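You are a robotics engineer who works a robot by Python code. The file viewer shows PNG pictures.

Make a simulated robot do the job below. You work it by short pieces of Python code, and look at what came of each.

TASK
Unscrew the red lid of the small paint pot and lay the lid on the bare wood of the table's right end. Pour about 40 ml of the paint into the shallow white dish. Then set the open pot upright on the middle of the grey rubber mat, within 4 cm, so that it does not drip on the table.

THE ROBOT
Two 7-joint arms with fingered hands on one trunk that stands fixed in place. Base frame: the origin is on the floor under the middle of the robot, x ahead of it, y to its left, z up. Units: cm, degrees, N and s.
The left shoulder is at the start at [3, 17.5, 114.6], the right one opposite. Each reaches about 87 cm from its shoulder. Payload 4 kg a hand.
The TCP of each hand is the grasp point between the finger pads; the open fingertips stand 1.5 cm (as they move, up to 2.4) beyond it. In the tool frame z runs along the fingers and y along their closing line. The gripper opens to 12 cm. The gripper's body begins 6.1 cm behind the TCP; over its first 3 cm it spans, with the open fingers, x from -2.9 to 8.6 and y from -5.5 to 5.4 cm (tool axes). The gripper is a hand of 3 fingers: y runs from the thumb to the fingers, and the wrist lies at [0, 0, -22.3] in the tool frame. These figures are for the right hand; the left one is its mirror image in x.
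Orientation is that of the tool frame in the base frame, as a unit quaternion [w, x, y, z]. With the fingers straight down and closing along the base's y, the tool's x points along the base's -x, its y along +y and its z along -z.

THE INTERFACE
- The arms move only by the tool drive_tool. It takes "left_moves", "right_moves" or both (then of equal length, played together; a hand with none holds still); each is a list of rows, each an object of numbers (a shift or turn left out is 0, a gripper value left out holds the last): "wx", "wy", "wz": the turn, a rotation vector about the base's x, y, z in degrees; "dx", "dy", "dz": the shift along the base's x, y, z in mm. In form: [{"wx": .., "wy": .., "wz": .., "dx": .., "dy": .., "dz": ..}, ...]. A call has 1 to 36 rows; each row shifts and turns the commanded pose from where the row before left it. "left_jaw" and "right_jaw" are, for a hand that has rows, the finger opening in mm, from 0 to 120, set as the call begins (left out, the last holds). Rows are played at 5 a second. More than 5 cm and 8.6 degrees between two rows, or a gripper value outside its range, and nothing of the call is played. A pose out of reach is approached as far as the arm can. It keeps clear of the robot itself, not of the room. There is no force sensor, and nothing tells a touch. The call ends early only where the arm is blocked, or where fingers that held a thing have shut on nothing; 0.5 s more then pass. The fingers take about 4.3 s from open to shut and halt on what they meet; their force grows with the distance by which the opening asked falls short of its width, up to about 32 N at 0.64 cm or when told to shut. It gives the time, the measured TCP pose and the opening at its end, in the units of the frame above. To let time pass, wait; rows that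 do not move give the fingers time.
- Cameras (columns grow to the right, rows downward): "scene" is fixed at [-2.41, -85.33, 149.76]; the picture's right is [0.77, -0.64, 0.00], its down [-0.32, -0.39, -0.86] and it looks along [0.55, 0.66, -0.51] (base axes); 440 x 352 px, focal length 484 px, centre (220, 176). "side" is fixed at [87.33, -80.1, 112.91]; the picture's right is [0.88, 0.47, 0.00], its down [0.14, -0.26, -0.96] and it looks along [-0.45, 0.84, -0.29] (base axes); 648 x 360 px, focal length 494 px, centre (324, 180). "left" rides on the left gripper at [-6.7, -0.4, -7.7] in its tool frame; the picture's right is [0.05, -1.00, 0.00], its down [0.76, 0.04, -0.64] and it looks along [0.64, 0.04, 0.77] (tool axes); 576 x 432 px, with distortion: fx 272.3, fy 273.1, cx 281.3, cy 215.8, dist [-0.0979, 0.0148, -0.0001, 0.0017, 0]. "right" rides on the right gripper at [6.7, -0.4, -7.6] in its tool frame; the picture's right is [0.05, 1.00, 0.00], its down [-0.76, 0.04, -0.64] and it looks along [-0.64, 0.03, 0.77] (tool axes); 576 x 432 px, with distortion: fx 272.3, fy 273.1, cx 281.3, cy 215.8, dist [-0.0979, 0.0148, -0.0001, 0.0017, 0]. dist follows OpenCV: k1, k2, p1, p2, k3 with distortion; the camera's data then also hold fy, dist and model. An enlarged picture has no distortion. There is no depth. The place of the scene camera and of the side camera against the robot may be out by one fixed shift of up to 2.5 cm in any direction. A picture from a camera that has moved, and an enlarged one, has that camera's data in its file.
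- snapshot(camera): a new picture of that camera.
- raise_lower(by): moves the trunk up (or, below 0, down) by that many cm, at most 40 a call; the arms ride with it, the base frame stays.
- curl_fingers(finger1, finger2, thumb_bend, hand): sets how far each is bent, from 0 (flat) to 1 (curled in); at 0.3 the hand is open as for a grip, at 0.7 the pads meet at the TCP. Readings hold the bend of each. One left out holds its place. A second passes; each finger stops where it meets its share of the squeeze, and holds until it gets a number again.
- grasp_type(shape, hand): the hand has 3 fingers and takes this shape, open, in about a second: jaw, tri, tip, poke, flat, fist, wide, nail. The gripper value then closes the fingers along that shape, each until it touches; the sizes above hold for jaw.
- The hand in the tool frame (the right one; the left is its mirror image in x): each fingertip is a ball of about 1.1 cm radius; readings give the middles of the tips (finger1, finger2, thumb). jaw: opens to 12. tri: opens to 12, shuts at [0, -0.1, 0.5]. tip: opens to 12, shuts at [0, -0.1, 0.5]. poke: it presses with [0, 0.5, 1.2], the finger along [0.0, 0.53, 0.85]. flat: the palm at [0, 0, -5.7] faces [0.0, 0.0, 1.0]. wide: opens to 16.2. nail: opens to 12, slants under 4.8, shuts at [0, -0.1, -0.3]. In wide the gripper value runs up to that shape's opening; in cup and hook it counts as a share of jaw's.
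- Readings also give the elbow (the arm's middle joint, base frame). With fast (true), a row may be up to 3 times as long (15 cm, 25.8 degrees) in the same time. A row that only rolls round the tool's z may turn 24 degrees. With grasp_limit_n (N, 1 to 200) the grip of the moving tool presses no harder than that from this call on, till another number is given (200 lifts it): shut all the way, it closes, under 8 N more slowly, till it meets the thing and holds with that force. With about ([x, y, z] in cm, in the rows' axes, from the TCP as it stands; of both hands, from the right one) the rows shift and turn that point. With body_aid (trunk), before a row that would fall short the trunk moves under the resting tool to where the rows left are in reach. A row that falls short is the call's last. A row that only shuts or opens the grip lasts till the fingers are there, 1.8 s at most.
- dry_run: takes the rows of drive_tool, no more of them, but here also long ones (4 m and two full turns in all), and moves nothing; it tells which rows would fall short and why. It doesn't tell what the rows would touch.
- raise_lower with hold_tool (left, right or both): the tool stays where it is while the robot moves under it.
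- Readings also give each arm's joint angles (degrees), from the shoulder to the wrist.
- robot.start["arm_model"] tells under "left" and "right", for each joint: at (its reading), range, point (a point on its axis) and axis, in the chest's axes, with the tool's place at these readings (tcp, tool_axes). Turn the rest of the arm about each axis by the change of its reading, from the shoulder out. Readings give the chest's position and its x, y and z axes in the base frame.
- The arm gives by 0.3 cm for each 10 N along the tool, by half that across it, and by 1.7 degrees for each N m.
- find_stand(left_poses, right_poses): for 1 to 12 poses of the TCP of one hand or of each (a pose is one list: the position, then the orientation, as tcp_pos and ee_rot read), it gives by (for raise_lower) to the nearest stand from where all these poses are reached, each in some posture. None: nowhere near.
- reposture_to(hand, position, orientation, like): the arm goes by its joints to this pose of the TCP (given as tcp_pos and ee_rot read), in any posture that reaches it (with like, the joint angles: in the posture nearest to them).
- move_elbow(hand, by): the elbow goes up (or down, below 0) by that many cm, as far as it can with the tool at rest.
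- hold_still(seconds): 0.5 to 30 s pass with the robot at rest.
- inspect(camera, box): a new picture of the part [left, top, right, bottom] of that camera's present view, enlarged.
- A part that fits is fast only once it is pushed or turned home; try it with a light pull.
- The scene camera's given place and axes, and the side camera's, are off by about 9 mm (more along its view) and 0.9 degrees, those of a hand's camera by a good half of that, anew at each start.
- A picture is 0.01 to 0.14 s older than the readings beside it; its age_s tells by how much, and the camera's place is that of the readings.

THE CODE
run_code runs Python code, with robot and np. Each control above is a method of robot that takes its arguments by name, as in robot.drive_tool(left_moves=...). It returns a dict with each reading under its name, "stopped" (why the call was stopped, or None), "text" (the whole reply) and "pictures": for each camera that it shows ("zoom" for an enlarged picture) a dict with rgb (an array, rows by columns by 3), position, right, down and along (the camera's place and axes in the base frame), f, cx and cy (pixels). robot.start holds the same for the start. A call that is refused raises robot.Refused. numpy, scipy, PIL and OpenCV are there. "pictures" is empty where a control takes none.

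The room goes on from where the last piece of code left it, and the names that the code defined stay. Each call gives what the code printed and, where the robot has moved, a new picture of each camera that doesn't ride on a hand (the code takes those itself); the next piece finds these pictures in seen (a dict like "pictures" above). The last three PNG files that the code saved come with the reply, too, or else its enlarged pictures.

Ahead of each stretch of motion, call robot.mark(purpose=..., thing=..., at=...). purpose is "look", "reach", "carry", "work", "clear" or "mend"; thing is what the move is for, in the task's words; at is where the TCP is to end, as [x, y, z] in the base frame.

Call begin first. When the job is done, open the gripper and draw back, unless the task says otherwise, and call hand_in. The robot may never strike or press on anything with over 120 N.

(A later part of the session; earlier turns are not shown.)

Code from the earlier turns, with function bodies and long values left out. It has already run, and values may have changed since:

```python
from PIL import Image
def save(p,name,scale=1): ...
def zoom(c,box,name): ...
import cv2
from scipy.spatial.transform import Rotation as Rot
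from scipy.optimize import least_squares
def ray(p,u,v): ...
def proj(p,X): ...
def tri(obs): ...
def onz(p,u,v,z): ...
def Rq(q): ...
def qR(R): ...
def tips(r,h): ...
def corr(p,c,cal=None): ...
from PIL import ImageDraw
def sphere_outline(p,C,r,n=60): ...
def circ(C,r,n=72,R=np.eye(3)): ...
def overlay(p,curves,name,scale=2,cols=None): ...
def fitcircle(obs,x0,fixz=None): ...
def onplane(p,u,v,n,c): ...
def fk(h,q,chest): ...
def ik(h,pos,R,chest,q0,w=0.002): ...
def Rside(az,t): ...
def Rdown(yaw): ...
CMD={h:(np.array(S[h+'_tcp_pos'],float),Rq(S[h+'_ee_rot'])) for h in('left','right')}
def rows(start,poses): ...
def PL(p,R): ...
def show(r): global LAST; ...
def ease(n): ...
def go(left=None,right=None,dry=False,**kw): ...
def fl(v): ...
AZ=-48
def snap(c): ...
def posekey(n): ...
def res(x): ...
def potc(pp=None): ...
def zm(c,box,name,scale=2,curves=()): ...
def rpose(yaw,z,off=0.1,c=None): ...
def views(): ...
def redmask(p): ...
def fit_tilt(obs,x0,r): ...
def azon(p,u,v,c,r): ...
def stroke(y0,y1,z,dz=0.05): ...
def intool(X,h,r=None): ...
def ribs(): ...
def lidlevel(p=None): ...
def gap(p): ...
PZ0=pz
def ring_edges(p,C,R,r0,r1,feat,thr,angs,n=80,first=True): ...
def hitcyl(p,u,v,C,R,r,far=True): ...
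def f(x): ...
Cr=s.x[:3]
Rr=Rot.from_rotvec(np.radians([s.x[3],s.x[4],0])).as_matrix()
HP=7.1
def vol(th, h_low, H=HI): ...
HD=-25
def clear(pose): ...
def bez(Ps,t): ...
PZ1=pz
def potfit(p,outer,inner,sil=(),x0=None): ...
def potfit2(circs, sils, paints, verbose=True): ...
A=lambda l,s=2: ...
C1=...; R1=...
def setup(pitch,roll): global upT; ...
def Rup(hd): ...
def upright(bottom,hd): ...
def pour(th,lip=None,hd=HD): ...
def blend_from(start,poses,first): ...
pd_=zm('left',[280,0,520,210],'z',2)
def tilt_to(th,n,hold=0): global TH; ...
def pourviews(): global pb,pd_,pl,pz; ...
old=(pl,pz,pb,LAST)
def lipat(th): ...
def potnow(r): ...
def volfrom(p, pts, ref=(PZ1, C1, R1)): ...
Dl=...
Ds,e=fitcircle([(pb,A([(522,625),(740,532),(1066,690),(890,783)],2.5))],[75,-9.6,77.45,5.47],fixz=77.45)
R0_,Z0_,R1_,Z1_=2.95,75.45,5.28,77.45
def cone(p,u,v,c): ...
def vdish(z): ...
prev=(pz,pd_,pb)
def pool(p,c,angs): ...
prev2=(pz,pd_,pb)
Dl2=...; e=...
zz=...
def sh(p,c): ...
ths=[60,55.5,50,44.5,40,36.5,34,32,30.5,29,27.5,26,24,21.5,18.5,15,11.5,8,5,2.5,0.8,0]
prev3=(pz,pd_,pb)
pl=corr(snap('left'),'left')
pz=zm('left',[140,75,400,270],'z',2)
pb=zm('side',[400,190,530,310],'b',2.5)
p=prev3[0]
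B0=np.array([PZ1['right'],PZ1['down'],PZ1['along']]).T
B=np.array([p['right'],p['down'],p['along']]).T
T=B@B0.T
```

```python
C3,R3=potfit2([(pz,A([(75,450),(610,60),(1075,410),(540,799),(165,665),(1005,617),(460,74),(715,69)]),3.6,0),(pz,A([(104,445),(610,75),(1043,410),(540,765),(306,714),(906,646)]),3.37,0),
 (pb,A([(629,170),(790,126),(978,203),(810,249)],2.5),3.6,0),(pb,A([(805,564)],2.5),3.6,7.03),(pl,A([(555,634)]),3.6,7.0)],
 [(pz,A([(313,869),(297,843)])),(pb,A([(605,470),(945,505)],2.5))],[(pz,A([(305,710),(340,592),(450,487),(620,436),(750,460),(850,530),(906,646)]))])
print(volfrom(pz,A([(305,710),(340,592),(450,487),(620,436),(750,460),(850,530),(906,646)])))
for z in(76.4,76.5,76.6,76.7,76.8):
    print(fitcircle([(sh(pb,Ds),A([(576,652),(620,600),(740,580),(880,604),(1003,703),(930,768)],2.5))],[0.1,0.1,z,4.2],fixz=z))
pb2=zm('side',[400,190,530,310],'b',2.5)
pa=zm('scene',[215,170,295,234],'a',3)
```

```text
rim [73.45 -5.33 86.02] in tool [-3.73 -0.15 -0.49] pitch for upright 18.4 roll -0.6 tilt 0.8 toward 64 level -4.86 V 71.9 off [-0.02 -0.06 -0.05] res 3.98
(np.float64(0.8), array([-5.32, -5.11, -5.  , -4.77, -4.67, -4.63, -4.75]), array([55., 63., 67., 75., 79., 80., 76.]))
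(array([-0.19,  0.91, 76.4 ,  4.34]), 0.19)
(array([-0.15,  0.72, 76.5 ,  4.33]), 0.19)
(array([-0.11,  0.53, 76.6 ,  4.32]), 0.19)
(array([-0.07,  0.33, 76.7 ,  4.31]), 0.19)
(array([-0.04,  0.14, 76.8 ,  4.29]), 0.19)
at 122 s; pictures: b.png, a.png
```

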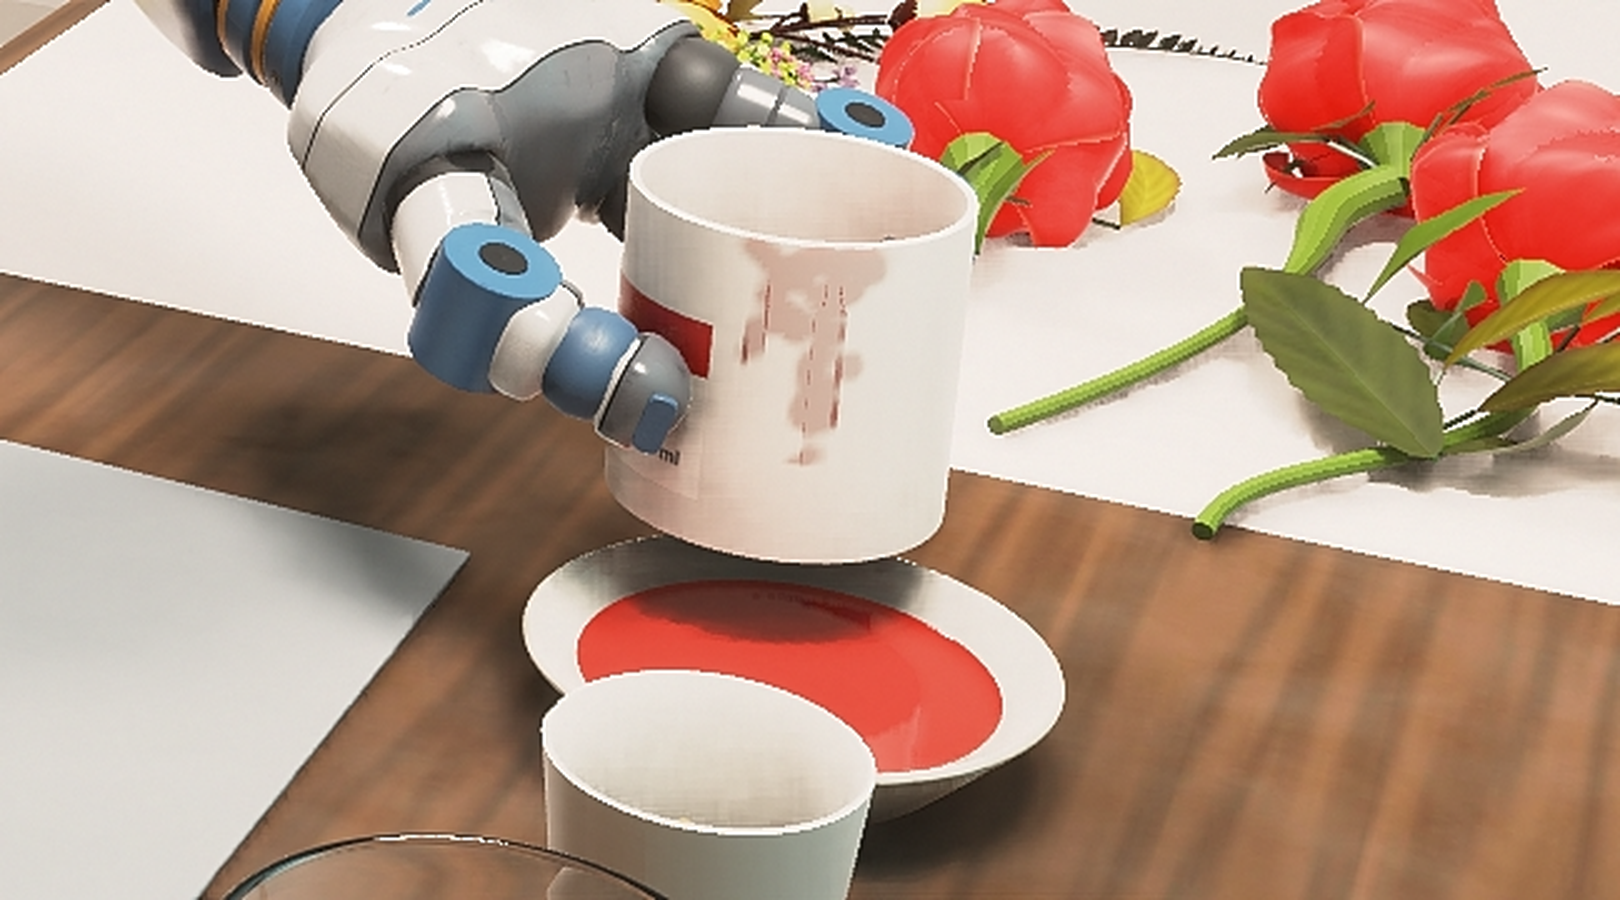

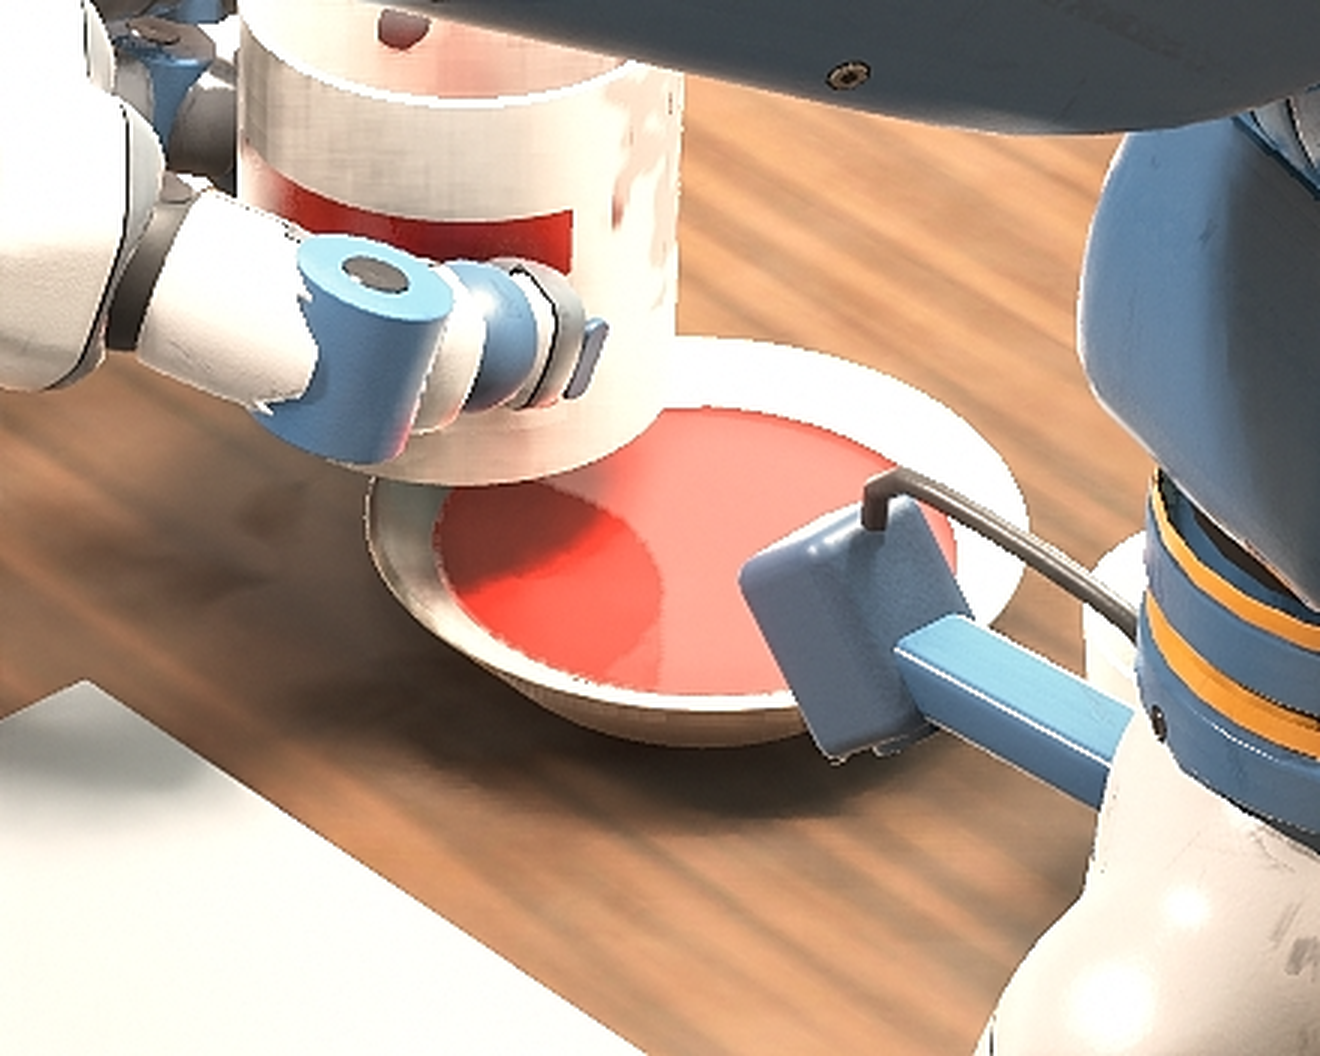

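```python
PZ3=pz
def edge_along(p,Xa,Xb,F,n=61,sign=1):
    X=Xa+np.outer(np.linspace(0,1,n),Xb-Xa); uv=proj(p,X); H,W=F.shape
    if uv.min()<1 or uv[:,0].max()>W-2 or uv[:,1].max()>H-2: return None
    f=cv2.remap(F,(uv[:,0]-0.5).astype(np.float32)[None],(uv[:,1]-0.5).astype(np.float32)[None],cv2.INTER_CUBIC)[0]; g=sign*np.gradient(cv2.GaussianBlur(f[None],(0,0),1.5)[0]); k=np.argmax(g)
    if k<3 or k>n-4 or g[k]<1.0: return None
    w=np.clip(g[k-3:k+4],0,None); return (uv[k-3:k+4]*w[:,None]).sum(0)/w.sum()
def autofit(p,C,R,lev,hd,name):
    a=np.asarray(p['rgb']).astype(np.float32); G=a[...,2].copy(); O=[];I=[];Pn=[]
    for t in np.radians(np.arange(0,360,6)):
        e=R@np.array([np.cos(t),np.sin(t),0])
        q=edge_along(p,C+3.75*e,C+3.49*e,G); 
        if q is not None: O.append(q)
        q=edge_along(p,C+3.22*e,C+3.48*e,G)
        if q is not None: I.append(q)
    for t in np.radians(np.arange(hd-80,hd+100,4)):
        e=R@np.array([np.cos(t),np.sin(t),0]); X=C+3.37*e; X=X+R[:,2]*(C[2]+lev-X[2])
        qs=[edge_along(p,X+0.5*R[:,2],X-0.2*R[:,2]-0.12*e,G,sign=s) for s in(1,-1)]; qs=[q for q in qs if q is not None]
        top=proj(p,X+0.5*R[:,2])[0]
        if qs:
            q=min(qs,key=lambda q:np.linalg.norm(q-top))
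            if np.linalg.norm(onplane(p,*q,R[:,2],R[:,2]@C)-C)<3.2: Pn.append(q)
    def dc(X,pts):
        uv=proj(p,X); out=[]
        for q in pts:
            d=uv-q; i=min(max(np.argmin((d**2).sum(1)),1),len(uv)-2); t=uv[i+1]-uv[i-1]; t/=np.linalg.norm(t); out.append(d[i][0]*t[1]-d[i][1]*t[0])
        return out
    res=[]
    for free in(False,True):
        def f(x):
            Rr=R@Rot.from_rotvec(np.radians([x[3],x[4],0])).as_matrix(); X=circ(x[:3],x[6]+(x[7] if free else 0),720,Rr); X=X+np.outer((x[2]+x[5]-X[:,2])/Rr[2,2],Rr[:,2])
            return np.array(dc(circ(x[:3],3.6,720,Rr),O)+dc(circ(x[:3],x[6],720,Rr),I)+dc(X,Pn)+[0 if free else x[7]])
        s=least_squares(f,np.r_[C,0,0,lev,3.37,0],loss='soft_l1',f_scale=0.3); print(name,free,np.round(s.x,3).tolist(),len(O),len(I),len(Pn),np.median(np.abs(s.fun)).round(2))
    im=Image.fromarray(a.astype(np.uint8)).resize((1152,870)); d=ImageDraw.Draw(im)
    for q in O+I+Pn: d.ellipse([q[0]*2-2,q[1]*2-2,q[0]*2+2,q[1]*2+2],fill=(0,160,0))
    im.save(name+'.png')
autofit(PZ0,Cr,Rr,-3.83,AZ,'f0'); autofit(PZ3,C3,R3,-4.86,HD,'f3')
# dish floor from the picture at 56 degrees
p56=dict(prev3[1]); p56.update({k:old[0][k] for k in('position','right','down','along')})
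c56,e=fitcircle([(p56,A([(124,400),(185,180),(305,1),(1045,1),(1082,180),(920,590),(510,801)]))],[75,-9.6,77.45,5.45],fixz=77.45); print(c56,e)
for z in(75.4,75.7,76.0): print(fitcircle([(p56,A([(312,360),(400,200),(600,122),(758,310)]))],[75,-9.6,z,3],fixz=z))
a=np.asarray(old[0]['rgb']).astype(float)[0:210,280:540]; g=a[...,2]; g=np.clip((g-np.median(g[40:90,110:200])+12)*10,0,255); Image.fromarray(g.astype(np.uint8)).resize((1040,840),Image.BICUBIC).save('floor.png')
```

```text
f0 False [62.829, -35.119, 82.206, -0.314, 0.449, -3.822, 3.384, 0.0] 60 60 43 0.28
f0 True [62.829, -35.118, 82.206, -0.297, 0.464, -3.757, 3.384, -0.057] 60 60 43 0.24
f3 False [73.485, -5.331, 85.995, 0.009, -0.075, -4.857, 3.386, 0.0] 59 59 37 0.31
f3 True [73.484, -5.332, 85.996, 0.055, -0.091, -4.504, 3.386, -0.289] 59 59 37 0.27
[74.91 -9.64 77.45  5.38] 0.85
(array([75.41, -9.73, 75.4 ,  3.  ]), 0.51)
(array([75.32, -9.75, 75.7 ,  2.94]), 0.51)
(array([75.22, -9.76, 76.  ,  2.89]), 0.51)
at 122 s; pictures: f0.png, f3.png, floor.png
```

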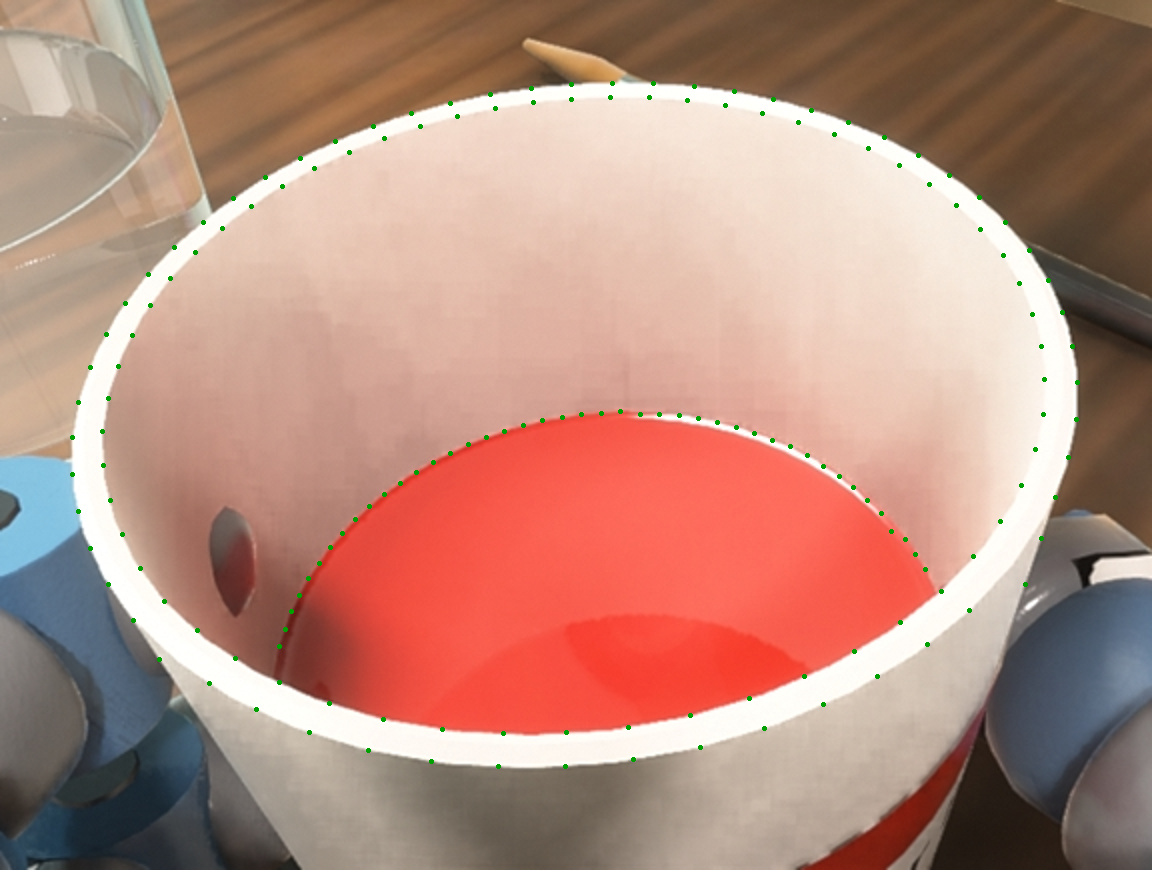

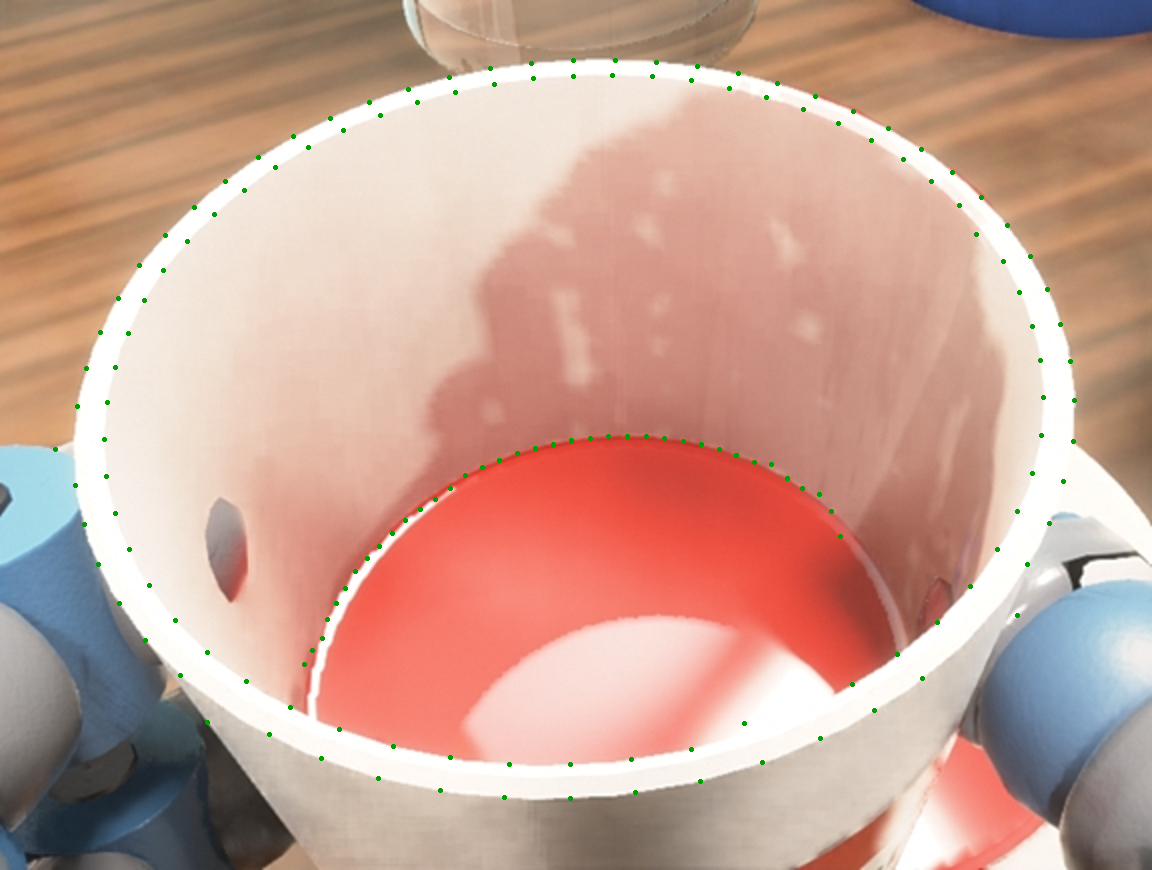

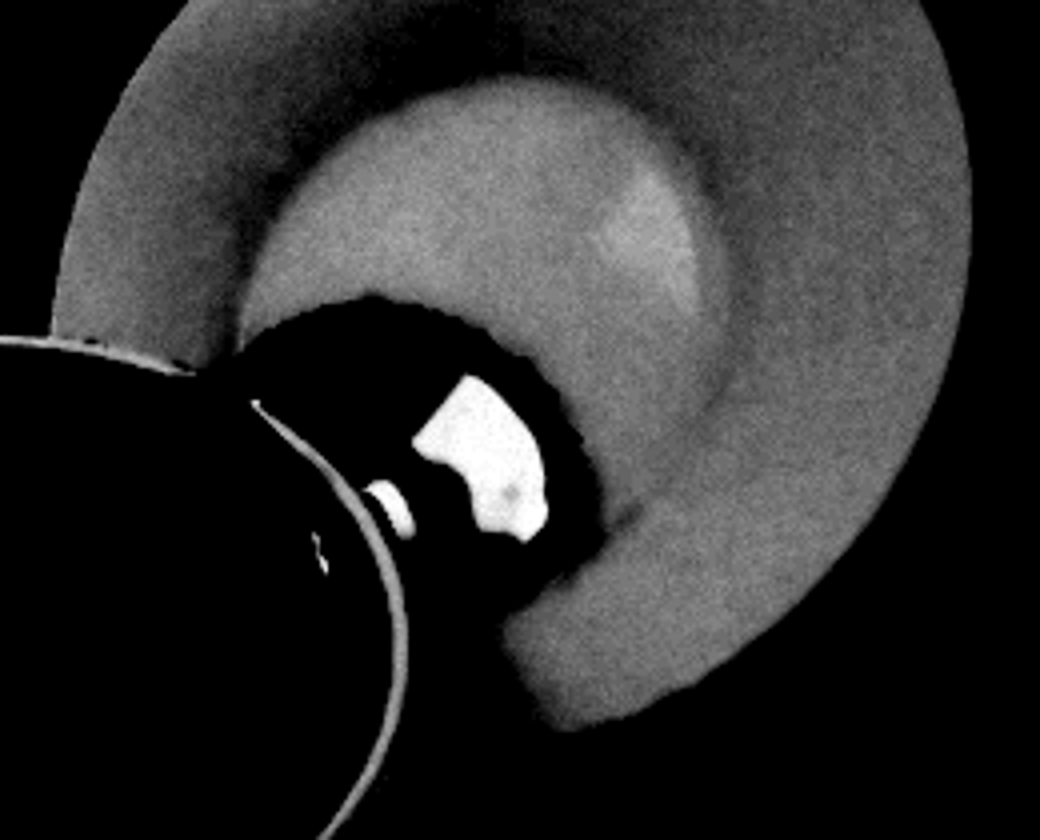

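```python
setup(18.5,-0.7); rimT=np.array([-3.74,-0.1,-0.42])
matC=np.array([57.94,-14.06,75.27]); H2=-30
b0=CMD['left'][0]+CMD['left'][1]@rimT-[0,0,HP]
n=22; u=np.arange(1,n+1)/n; s_=3*u*u-2*u**3; path=[]
for a in s_:
    b=bez([b0,(b0+matC)/2*[1,1,0]+[0,0,b0[2]+0.6],matC+[0,0,4.6],matC+[0,0,3.0],matC],a); path.append(upright(b,HD+(H2-HD)*min(1,a/0.8)))
path=blend_from(CMD['left'],path[:10],upright(b0,HD))+path[10:]
print(np.min([clear(l) for l in path],0),[round(float(clear(l)[0]),1) for l in path])
t=robot.dry_run(left_moves=rows(CMD['left'],path))['text']; print(t)
if t.startswith('every'):
    robot.mark(purpose='carry',thing='open pot',at=fl(path[-1][0]))
    r=go(left=path)
    pl=corr(snap('left'),'left'); overlay(pl,[],'left_o.png',2)
    pb=zm('side',[260,190,440,330],'b',2.5,[circ(matC,3.6)])
    pa=zm('scene',[160,180,290,284],'a',3,[circ(matC,3.6)])
```

```text
[ 1.51  8.44 19.58  0.18] [1.5, 1.5, 1.6, 1.7, 1.8, 1.8, 1.9, 2.2, 3.1, 4.3, 5.4, 6.4, 7.1, 7.6, 8.0, 8.2, 8.3, 8.4, 8.3, 8.3, 8.2, 8.2]
every row is in reach
left fingertips at the last pose, as now bent (base frame): [[60.3, -10.4, 80.0], [59.3, -9.9, 77.1], [55.3, -17.5, 78.6]]
t 126.8 stopped None chest [0.05, 0.09, 101.56]
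left [57.32, -13.61, 78.81] err [0.04 0.01 0.12] [-0.12  0.05 -0.04] w 6.31 tips [[-1.59, 4.13, 0.5], [1.53, 4.18, 0.33], [-0.06, -4.42, 0.27]] q [-54.6, 80.9, -38.9, 106.1, 0.3, -58.2, 115.7]
right [52.97, -42.29, 89.02] err [-0.03 -0.09  0.02] [-0.08  0.24 -0.  ] w 9.08 tips [[1.55, 5.52, 0.46], [-1.47, 5.5, 0.52], [-0.1, -5.65, 0.38]] q [19.4, 38.3, -4.0, 70.2, -17.7, 64.9, -15.8]
at 127 s; pictures: scene, side, left_o.png, b.png, a.png
```

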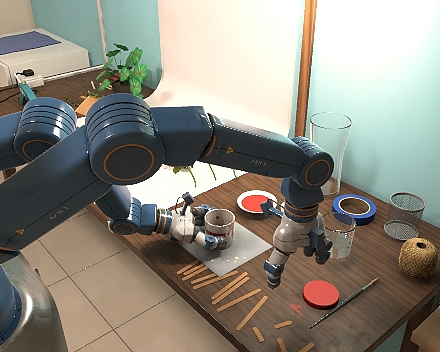

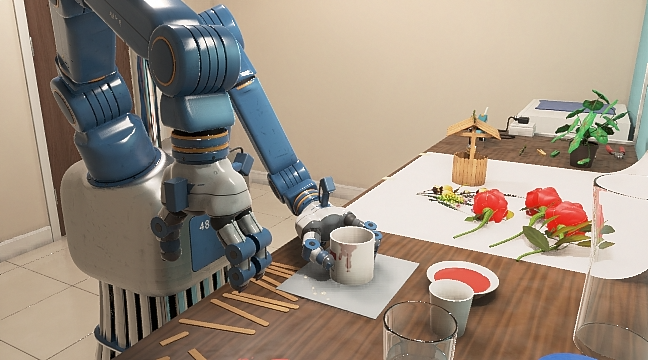

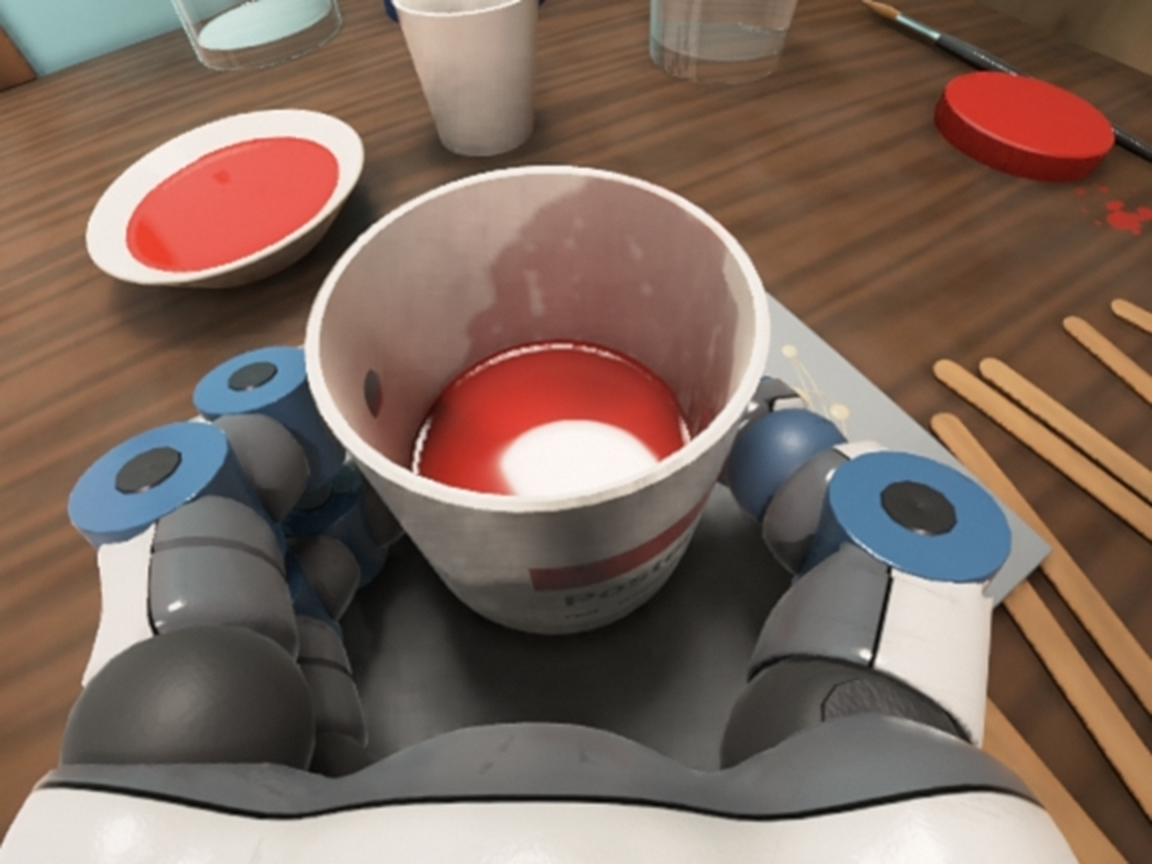

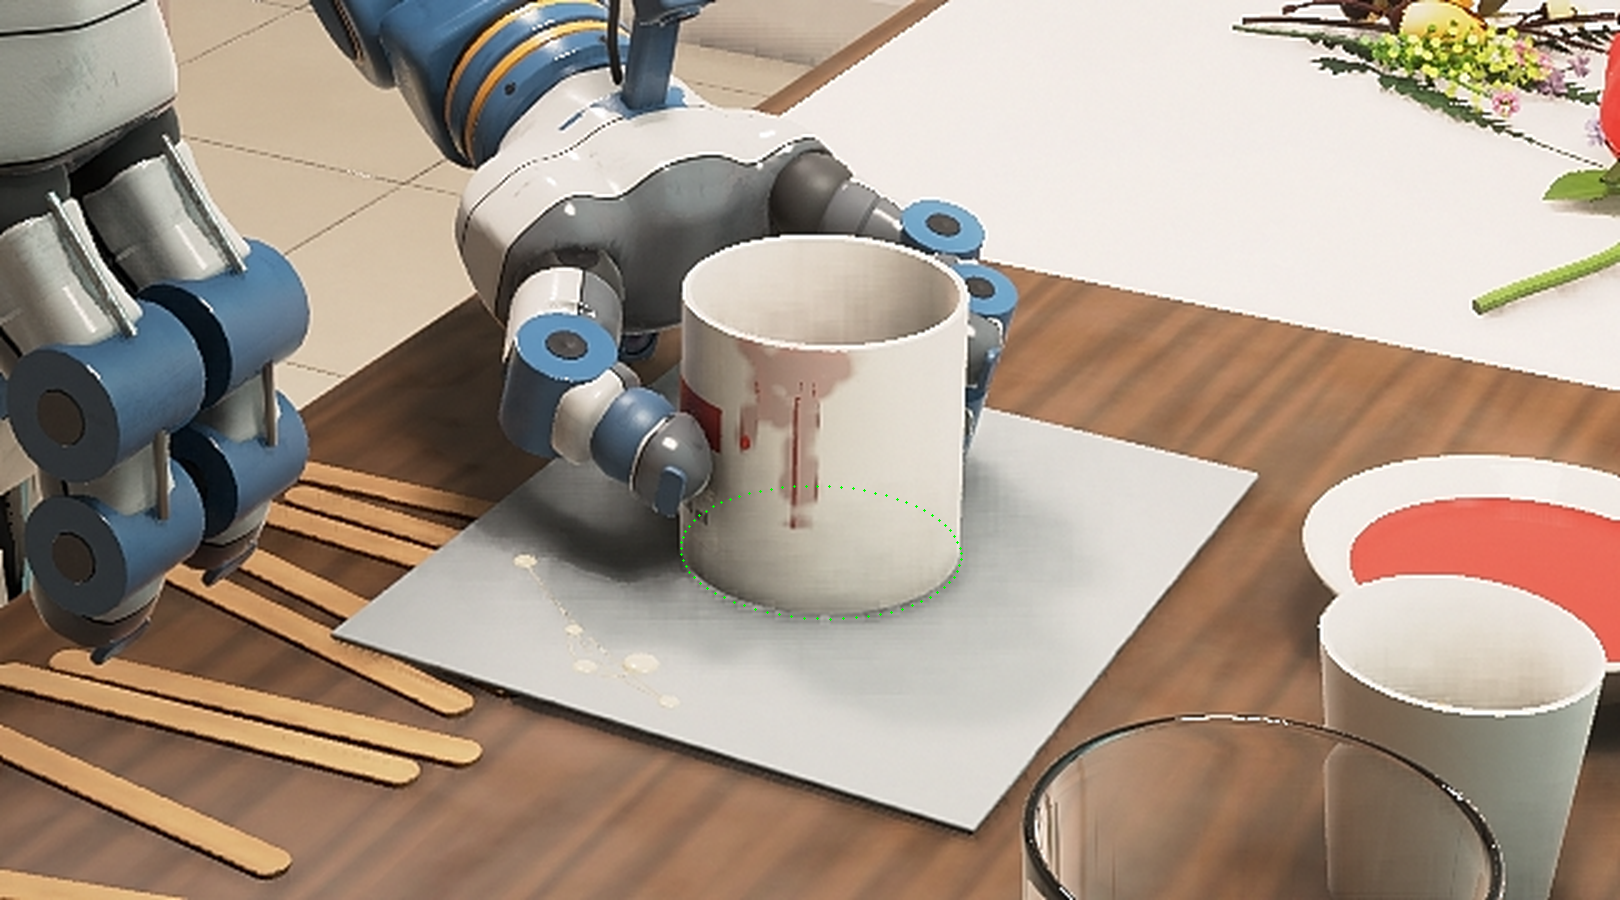

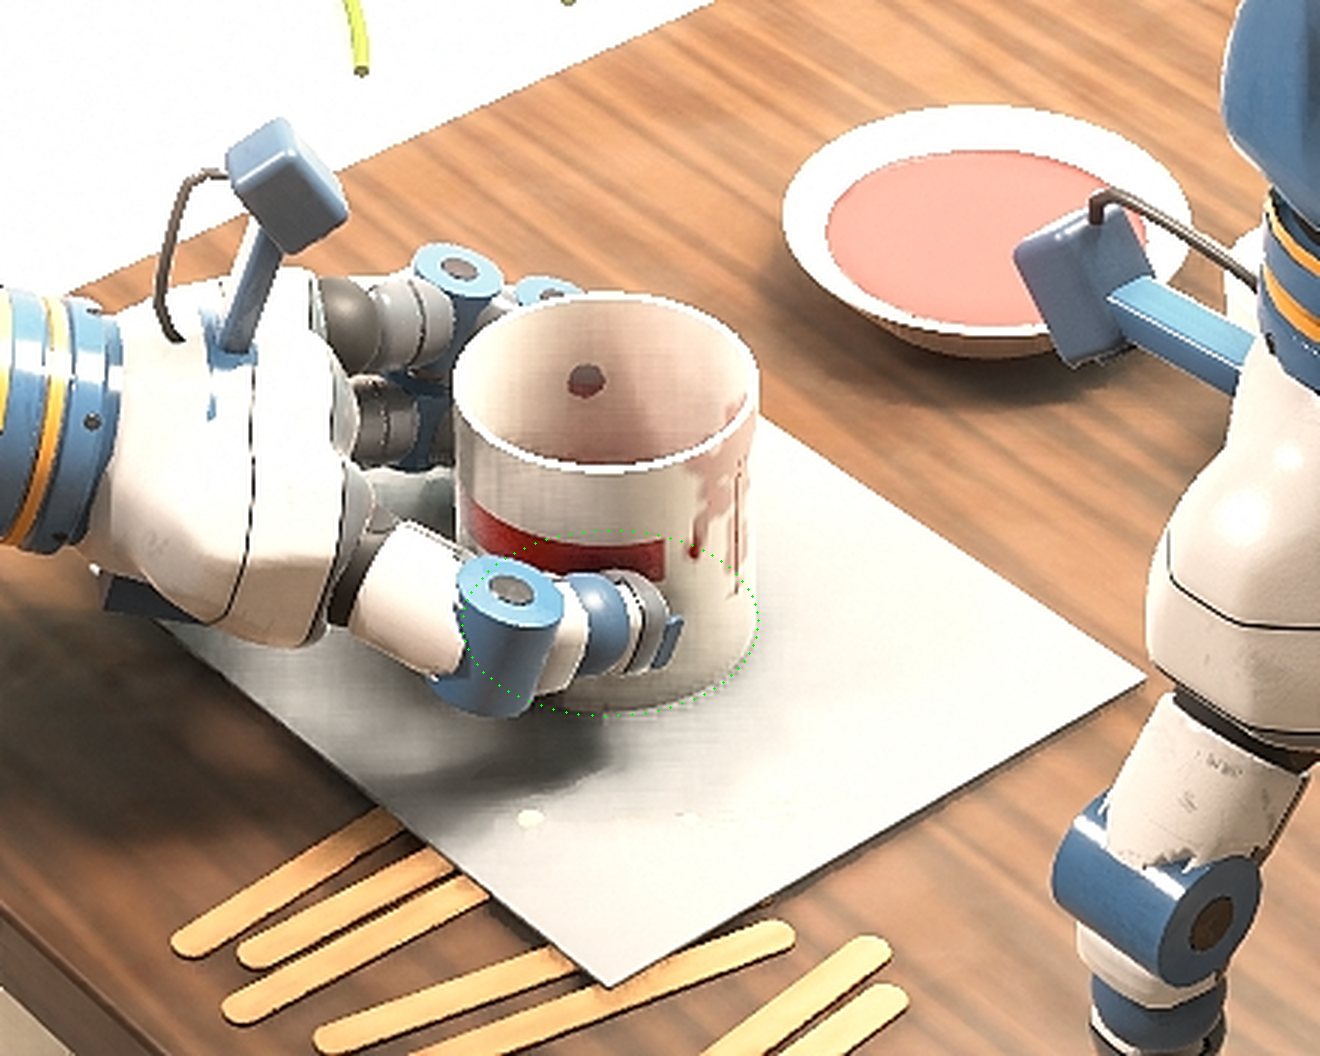

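```python
p0,R0=CMD['left']; p0=p0-[0,0,0.15]
u2=np.array([np.cos(np.radians(H2)),np.sin(np.radians(H2)),0]); end=p0-8*u2+[0,0,11]
path=[(p0,R0)]*5+[(bez([p0,p0-6.5*u2+[0,0,2.5],end],a),R0) for a in ease(11)]
t=robot.dry_run(left_moves=rows(CMD['left'],path))['text']; print(t)
if t.startswith('every'):
    go(left=[(p0,R0)])
    robot.mark(purpose='clear',thing='open pot',at=fl(end))
    r=go(left=path,left_jaw=110)
    pl=corr(snap('left'),'left'); overlay(pl,[],'left_o.png',2)
    pb=zm('side',[260,190,540,350],'b',2.5,[circ(matC,3.6)])
    pa=zm('scene',[160,150,412,352],'a',3)
```

```text
every row is in reach
left fingertips at the last pose, as now bent (base frame): [[53.3, -6.4, 90.8], [52.4, -5.9, 87.9], [48.4, -13.5, 89.5]]
t 127.4 stopped None chest [0.01, 0.1, 101.57]
left [57.28, -13.51, 78.71] err [-0.    0.11  0.17] [-0.21  0.07 -0.11] w 6.31 tips [[-1.59, 4.13, 0.5], [1.53, 4.18, 0.33], [-0.06, -4.42, 0.27]] q [-54.4, 81.0, -38.8, 105.9, 0.3, -58.3, 115.7]
right [52.92, -42.18, 88.96] err [-0.08  0.02 -0.04] [-0.08  0.24 -0.  ] w 9.08 tips [[1.55, 5.52, 0.46], [-1.47, 5.5, 0.52], [-0.1, -5.65, 0.38]] q [19.4, 38.3, -4.0, 70.2, -17.7, 64.8, -15.8]
t 132.2 stopped None chest [0.05, 0.01, 101.58]
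left [50.41, -9.54, 89.56] err [0.05 0.08 0.02] [-0.12  0.05 -0.04] w 11.05 tips [[-1.61, 6.49, 0.55], [1.51, 6.61, 0.49], [0.01, -6.7, 0.28]] q [-65.5, 60.8, -44.9, 129.8, -5.4, -60.0, 115.0]
right [52.94, -42.18, 88.93] err [-0.06  0.02 -0.07] [-0.08  0.24 -0.  ] w 9.08 tips [[1.55, 5.52, 0.46], [-1.47, 5.5, 0.52], [-0.1, -5.65, 0.38]] q [19.5, 38.3, -4.0, 70.2, -17.7, 64.8, -15.8]
at 132 s; pictures: scene, side, left_o.png, b.png, a.png
```

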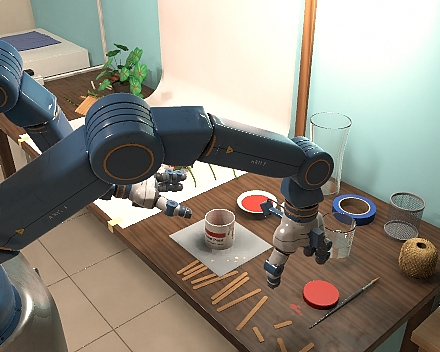

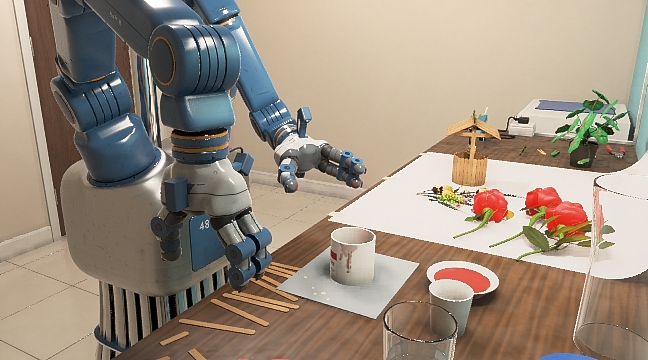

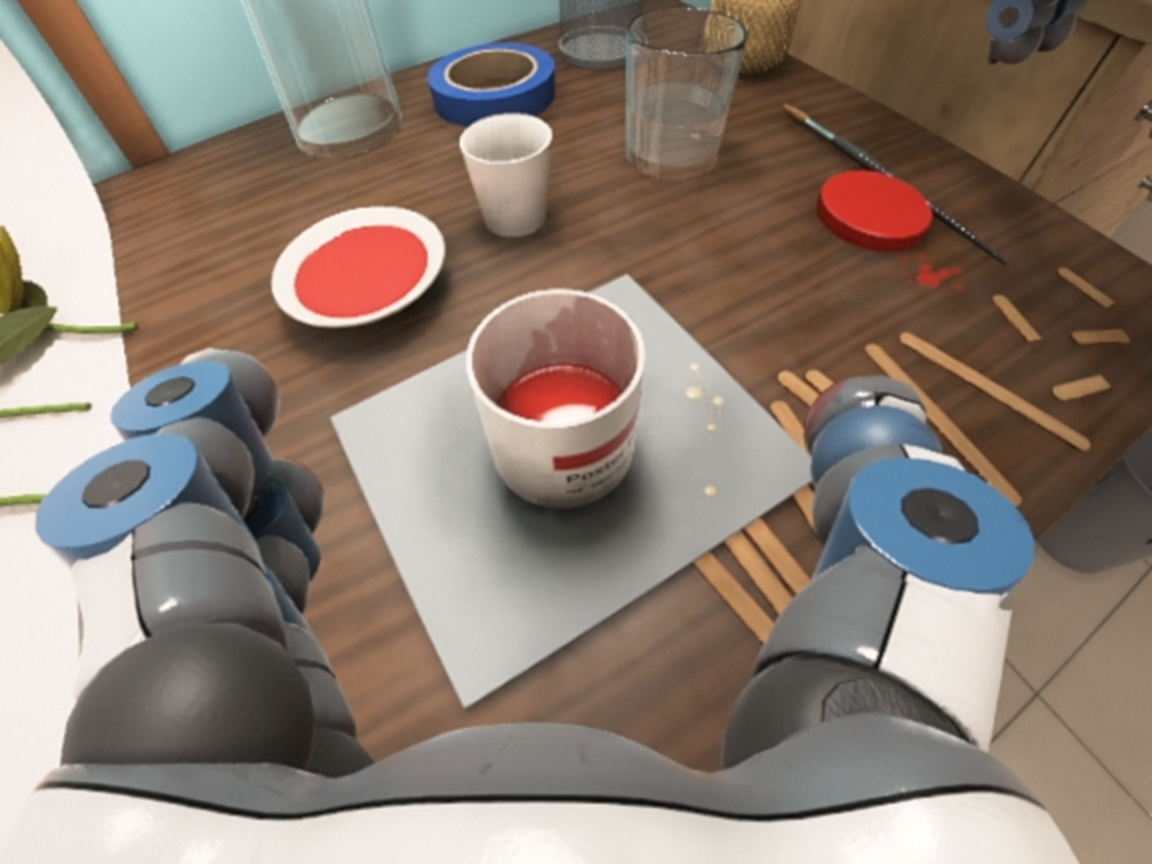

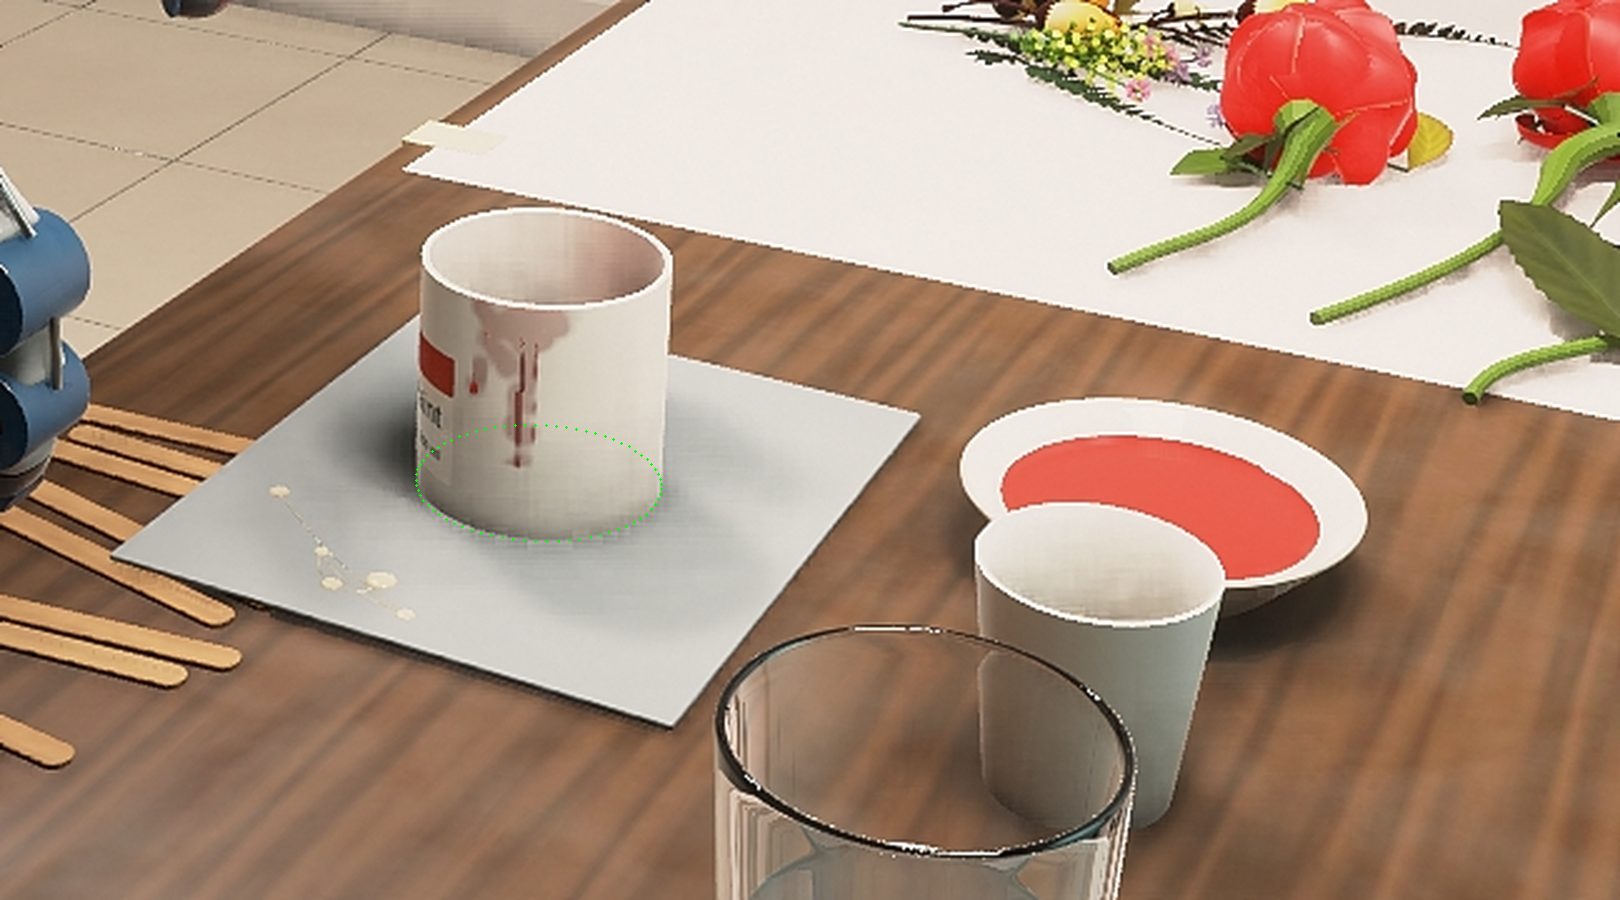

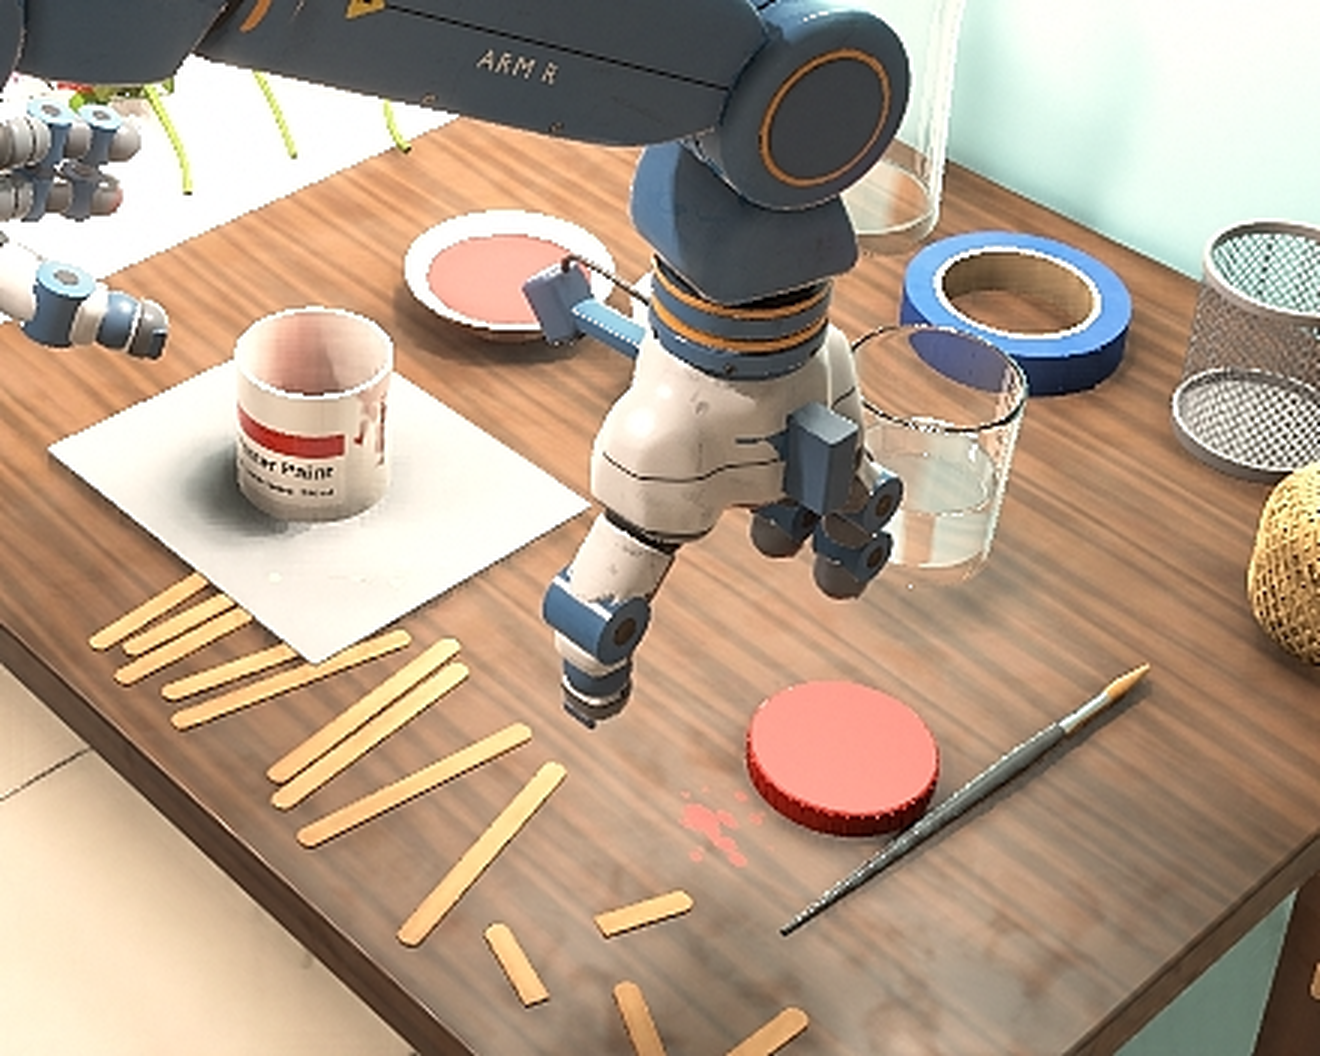

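Request:
hand_in()

```text
Handed in.
```

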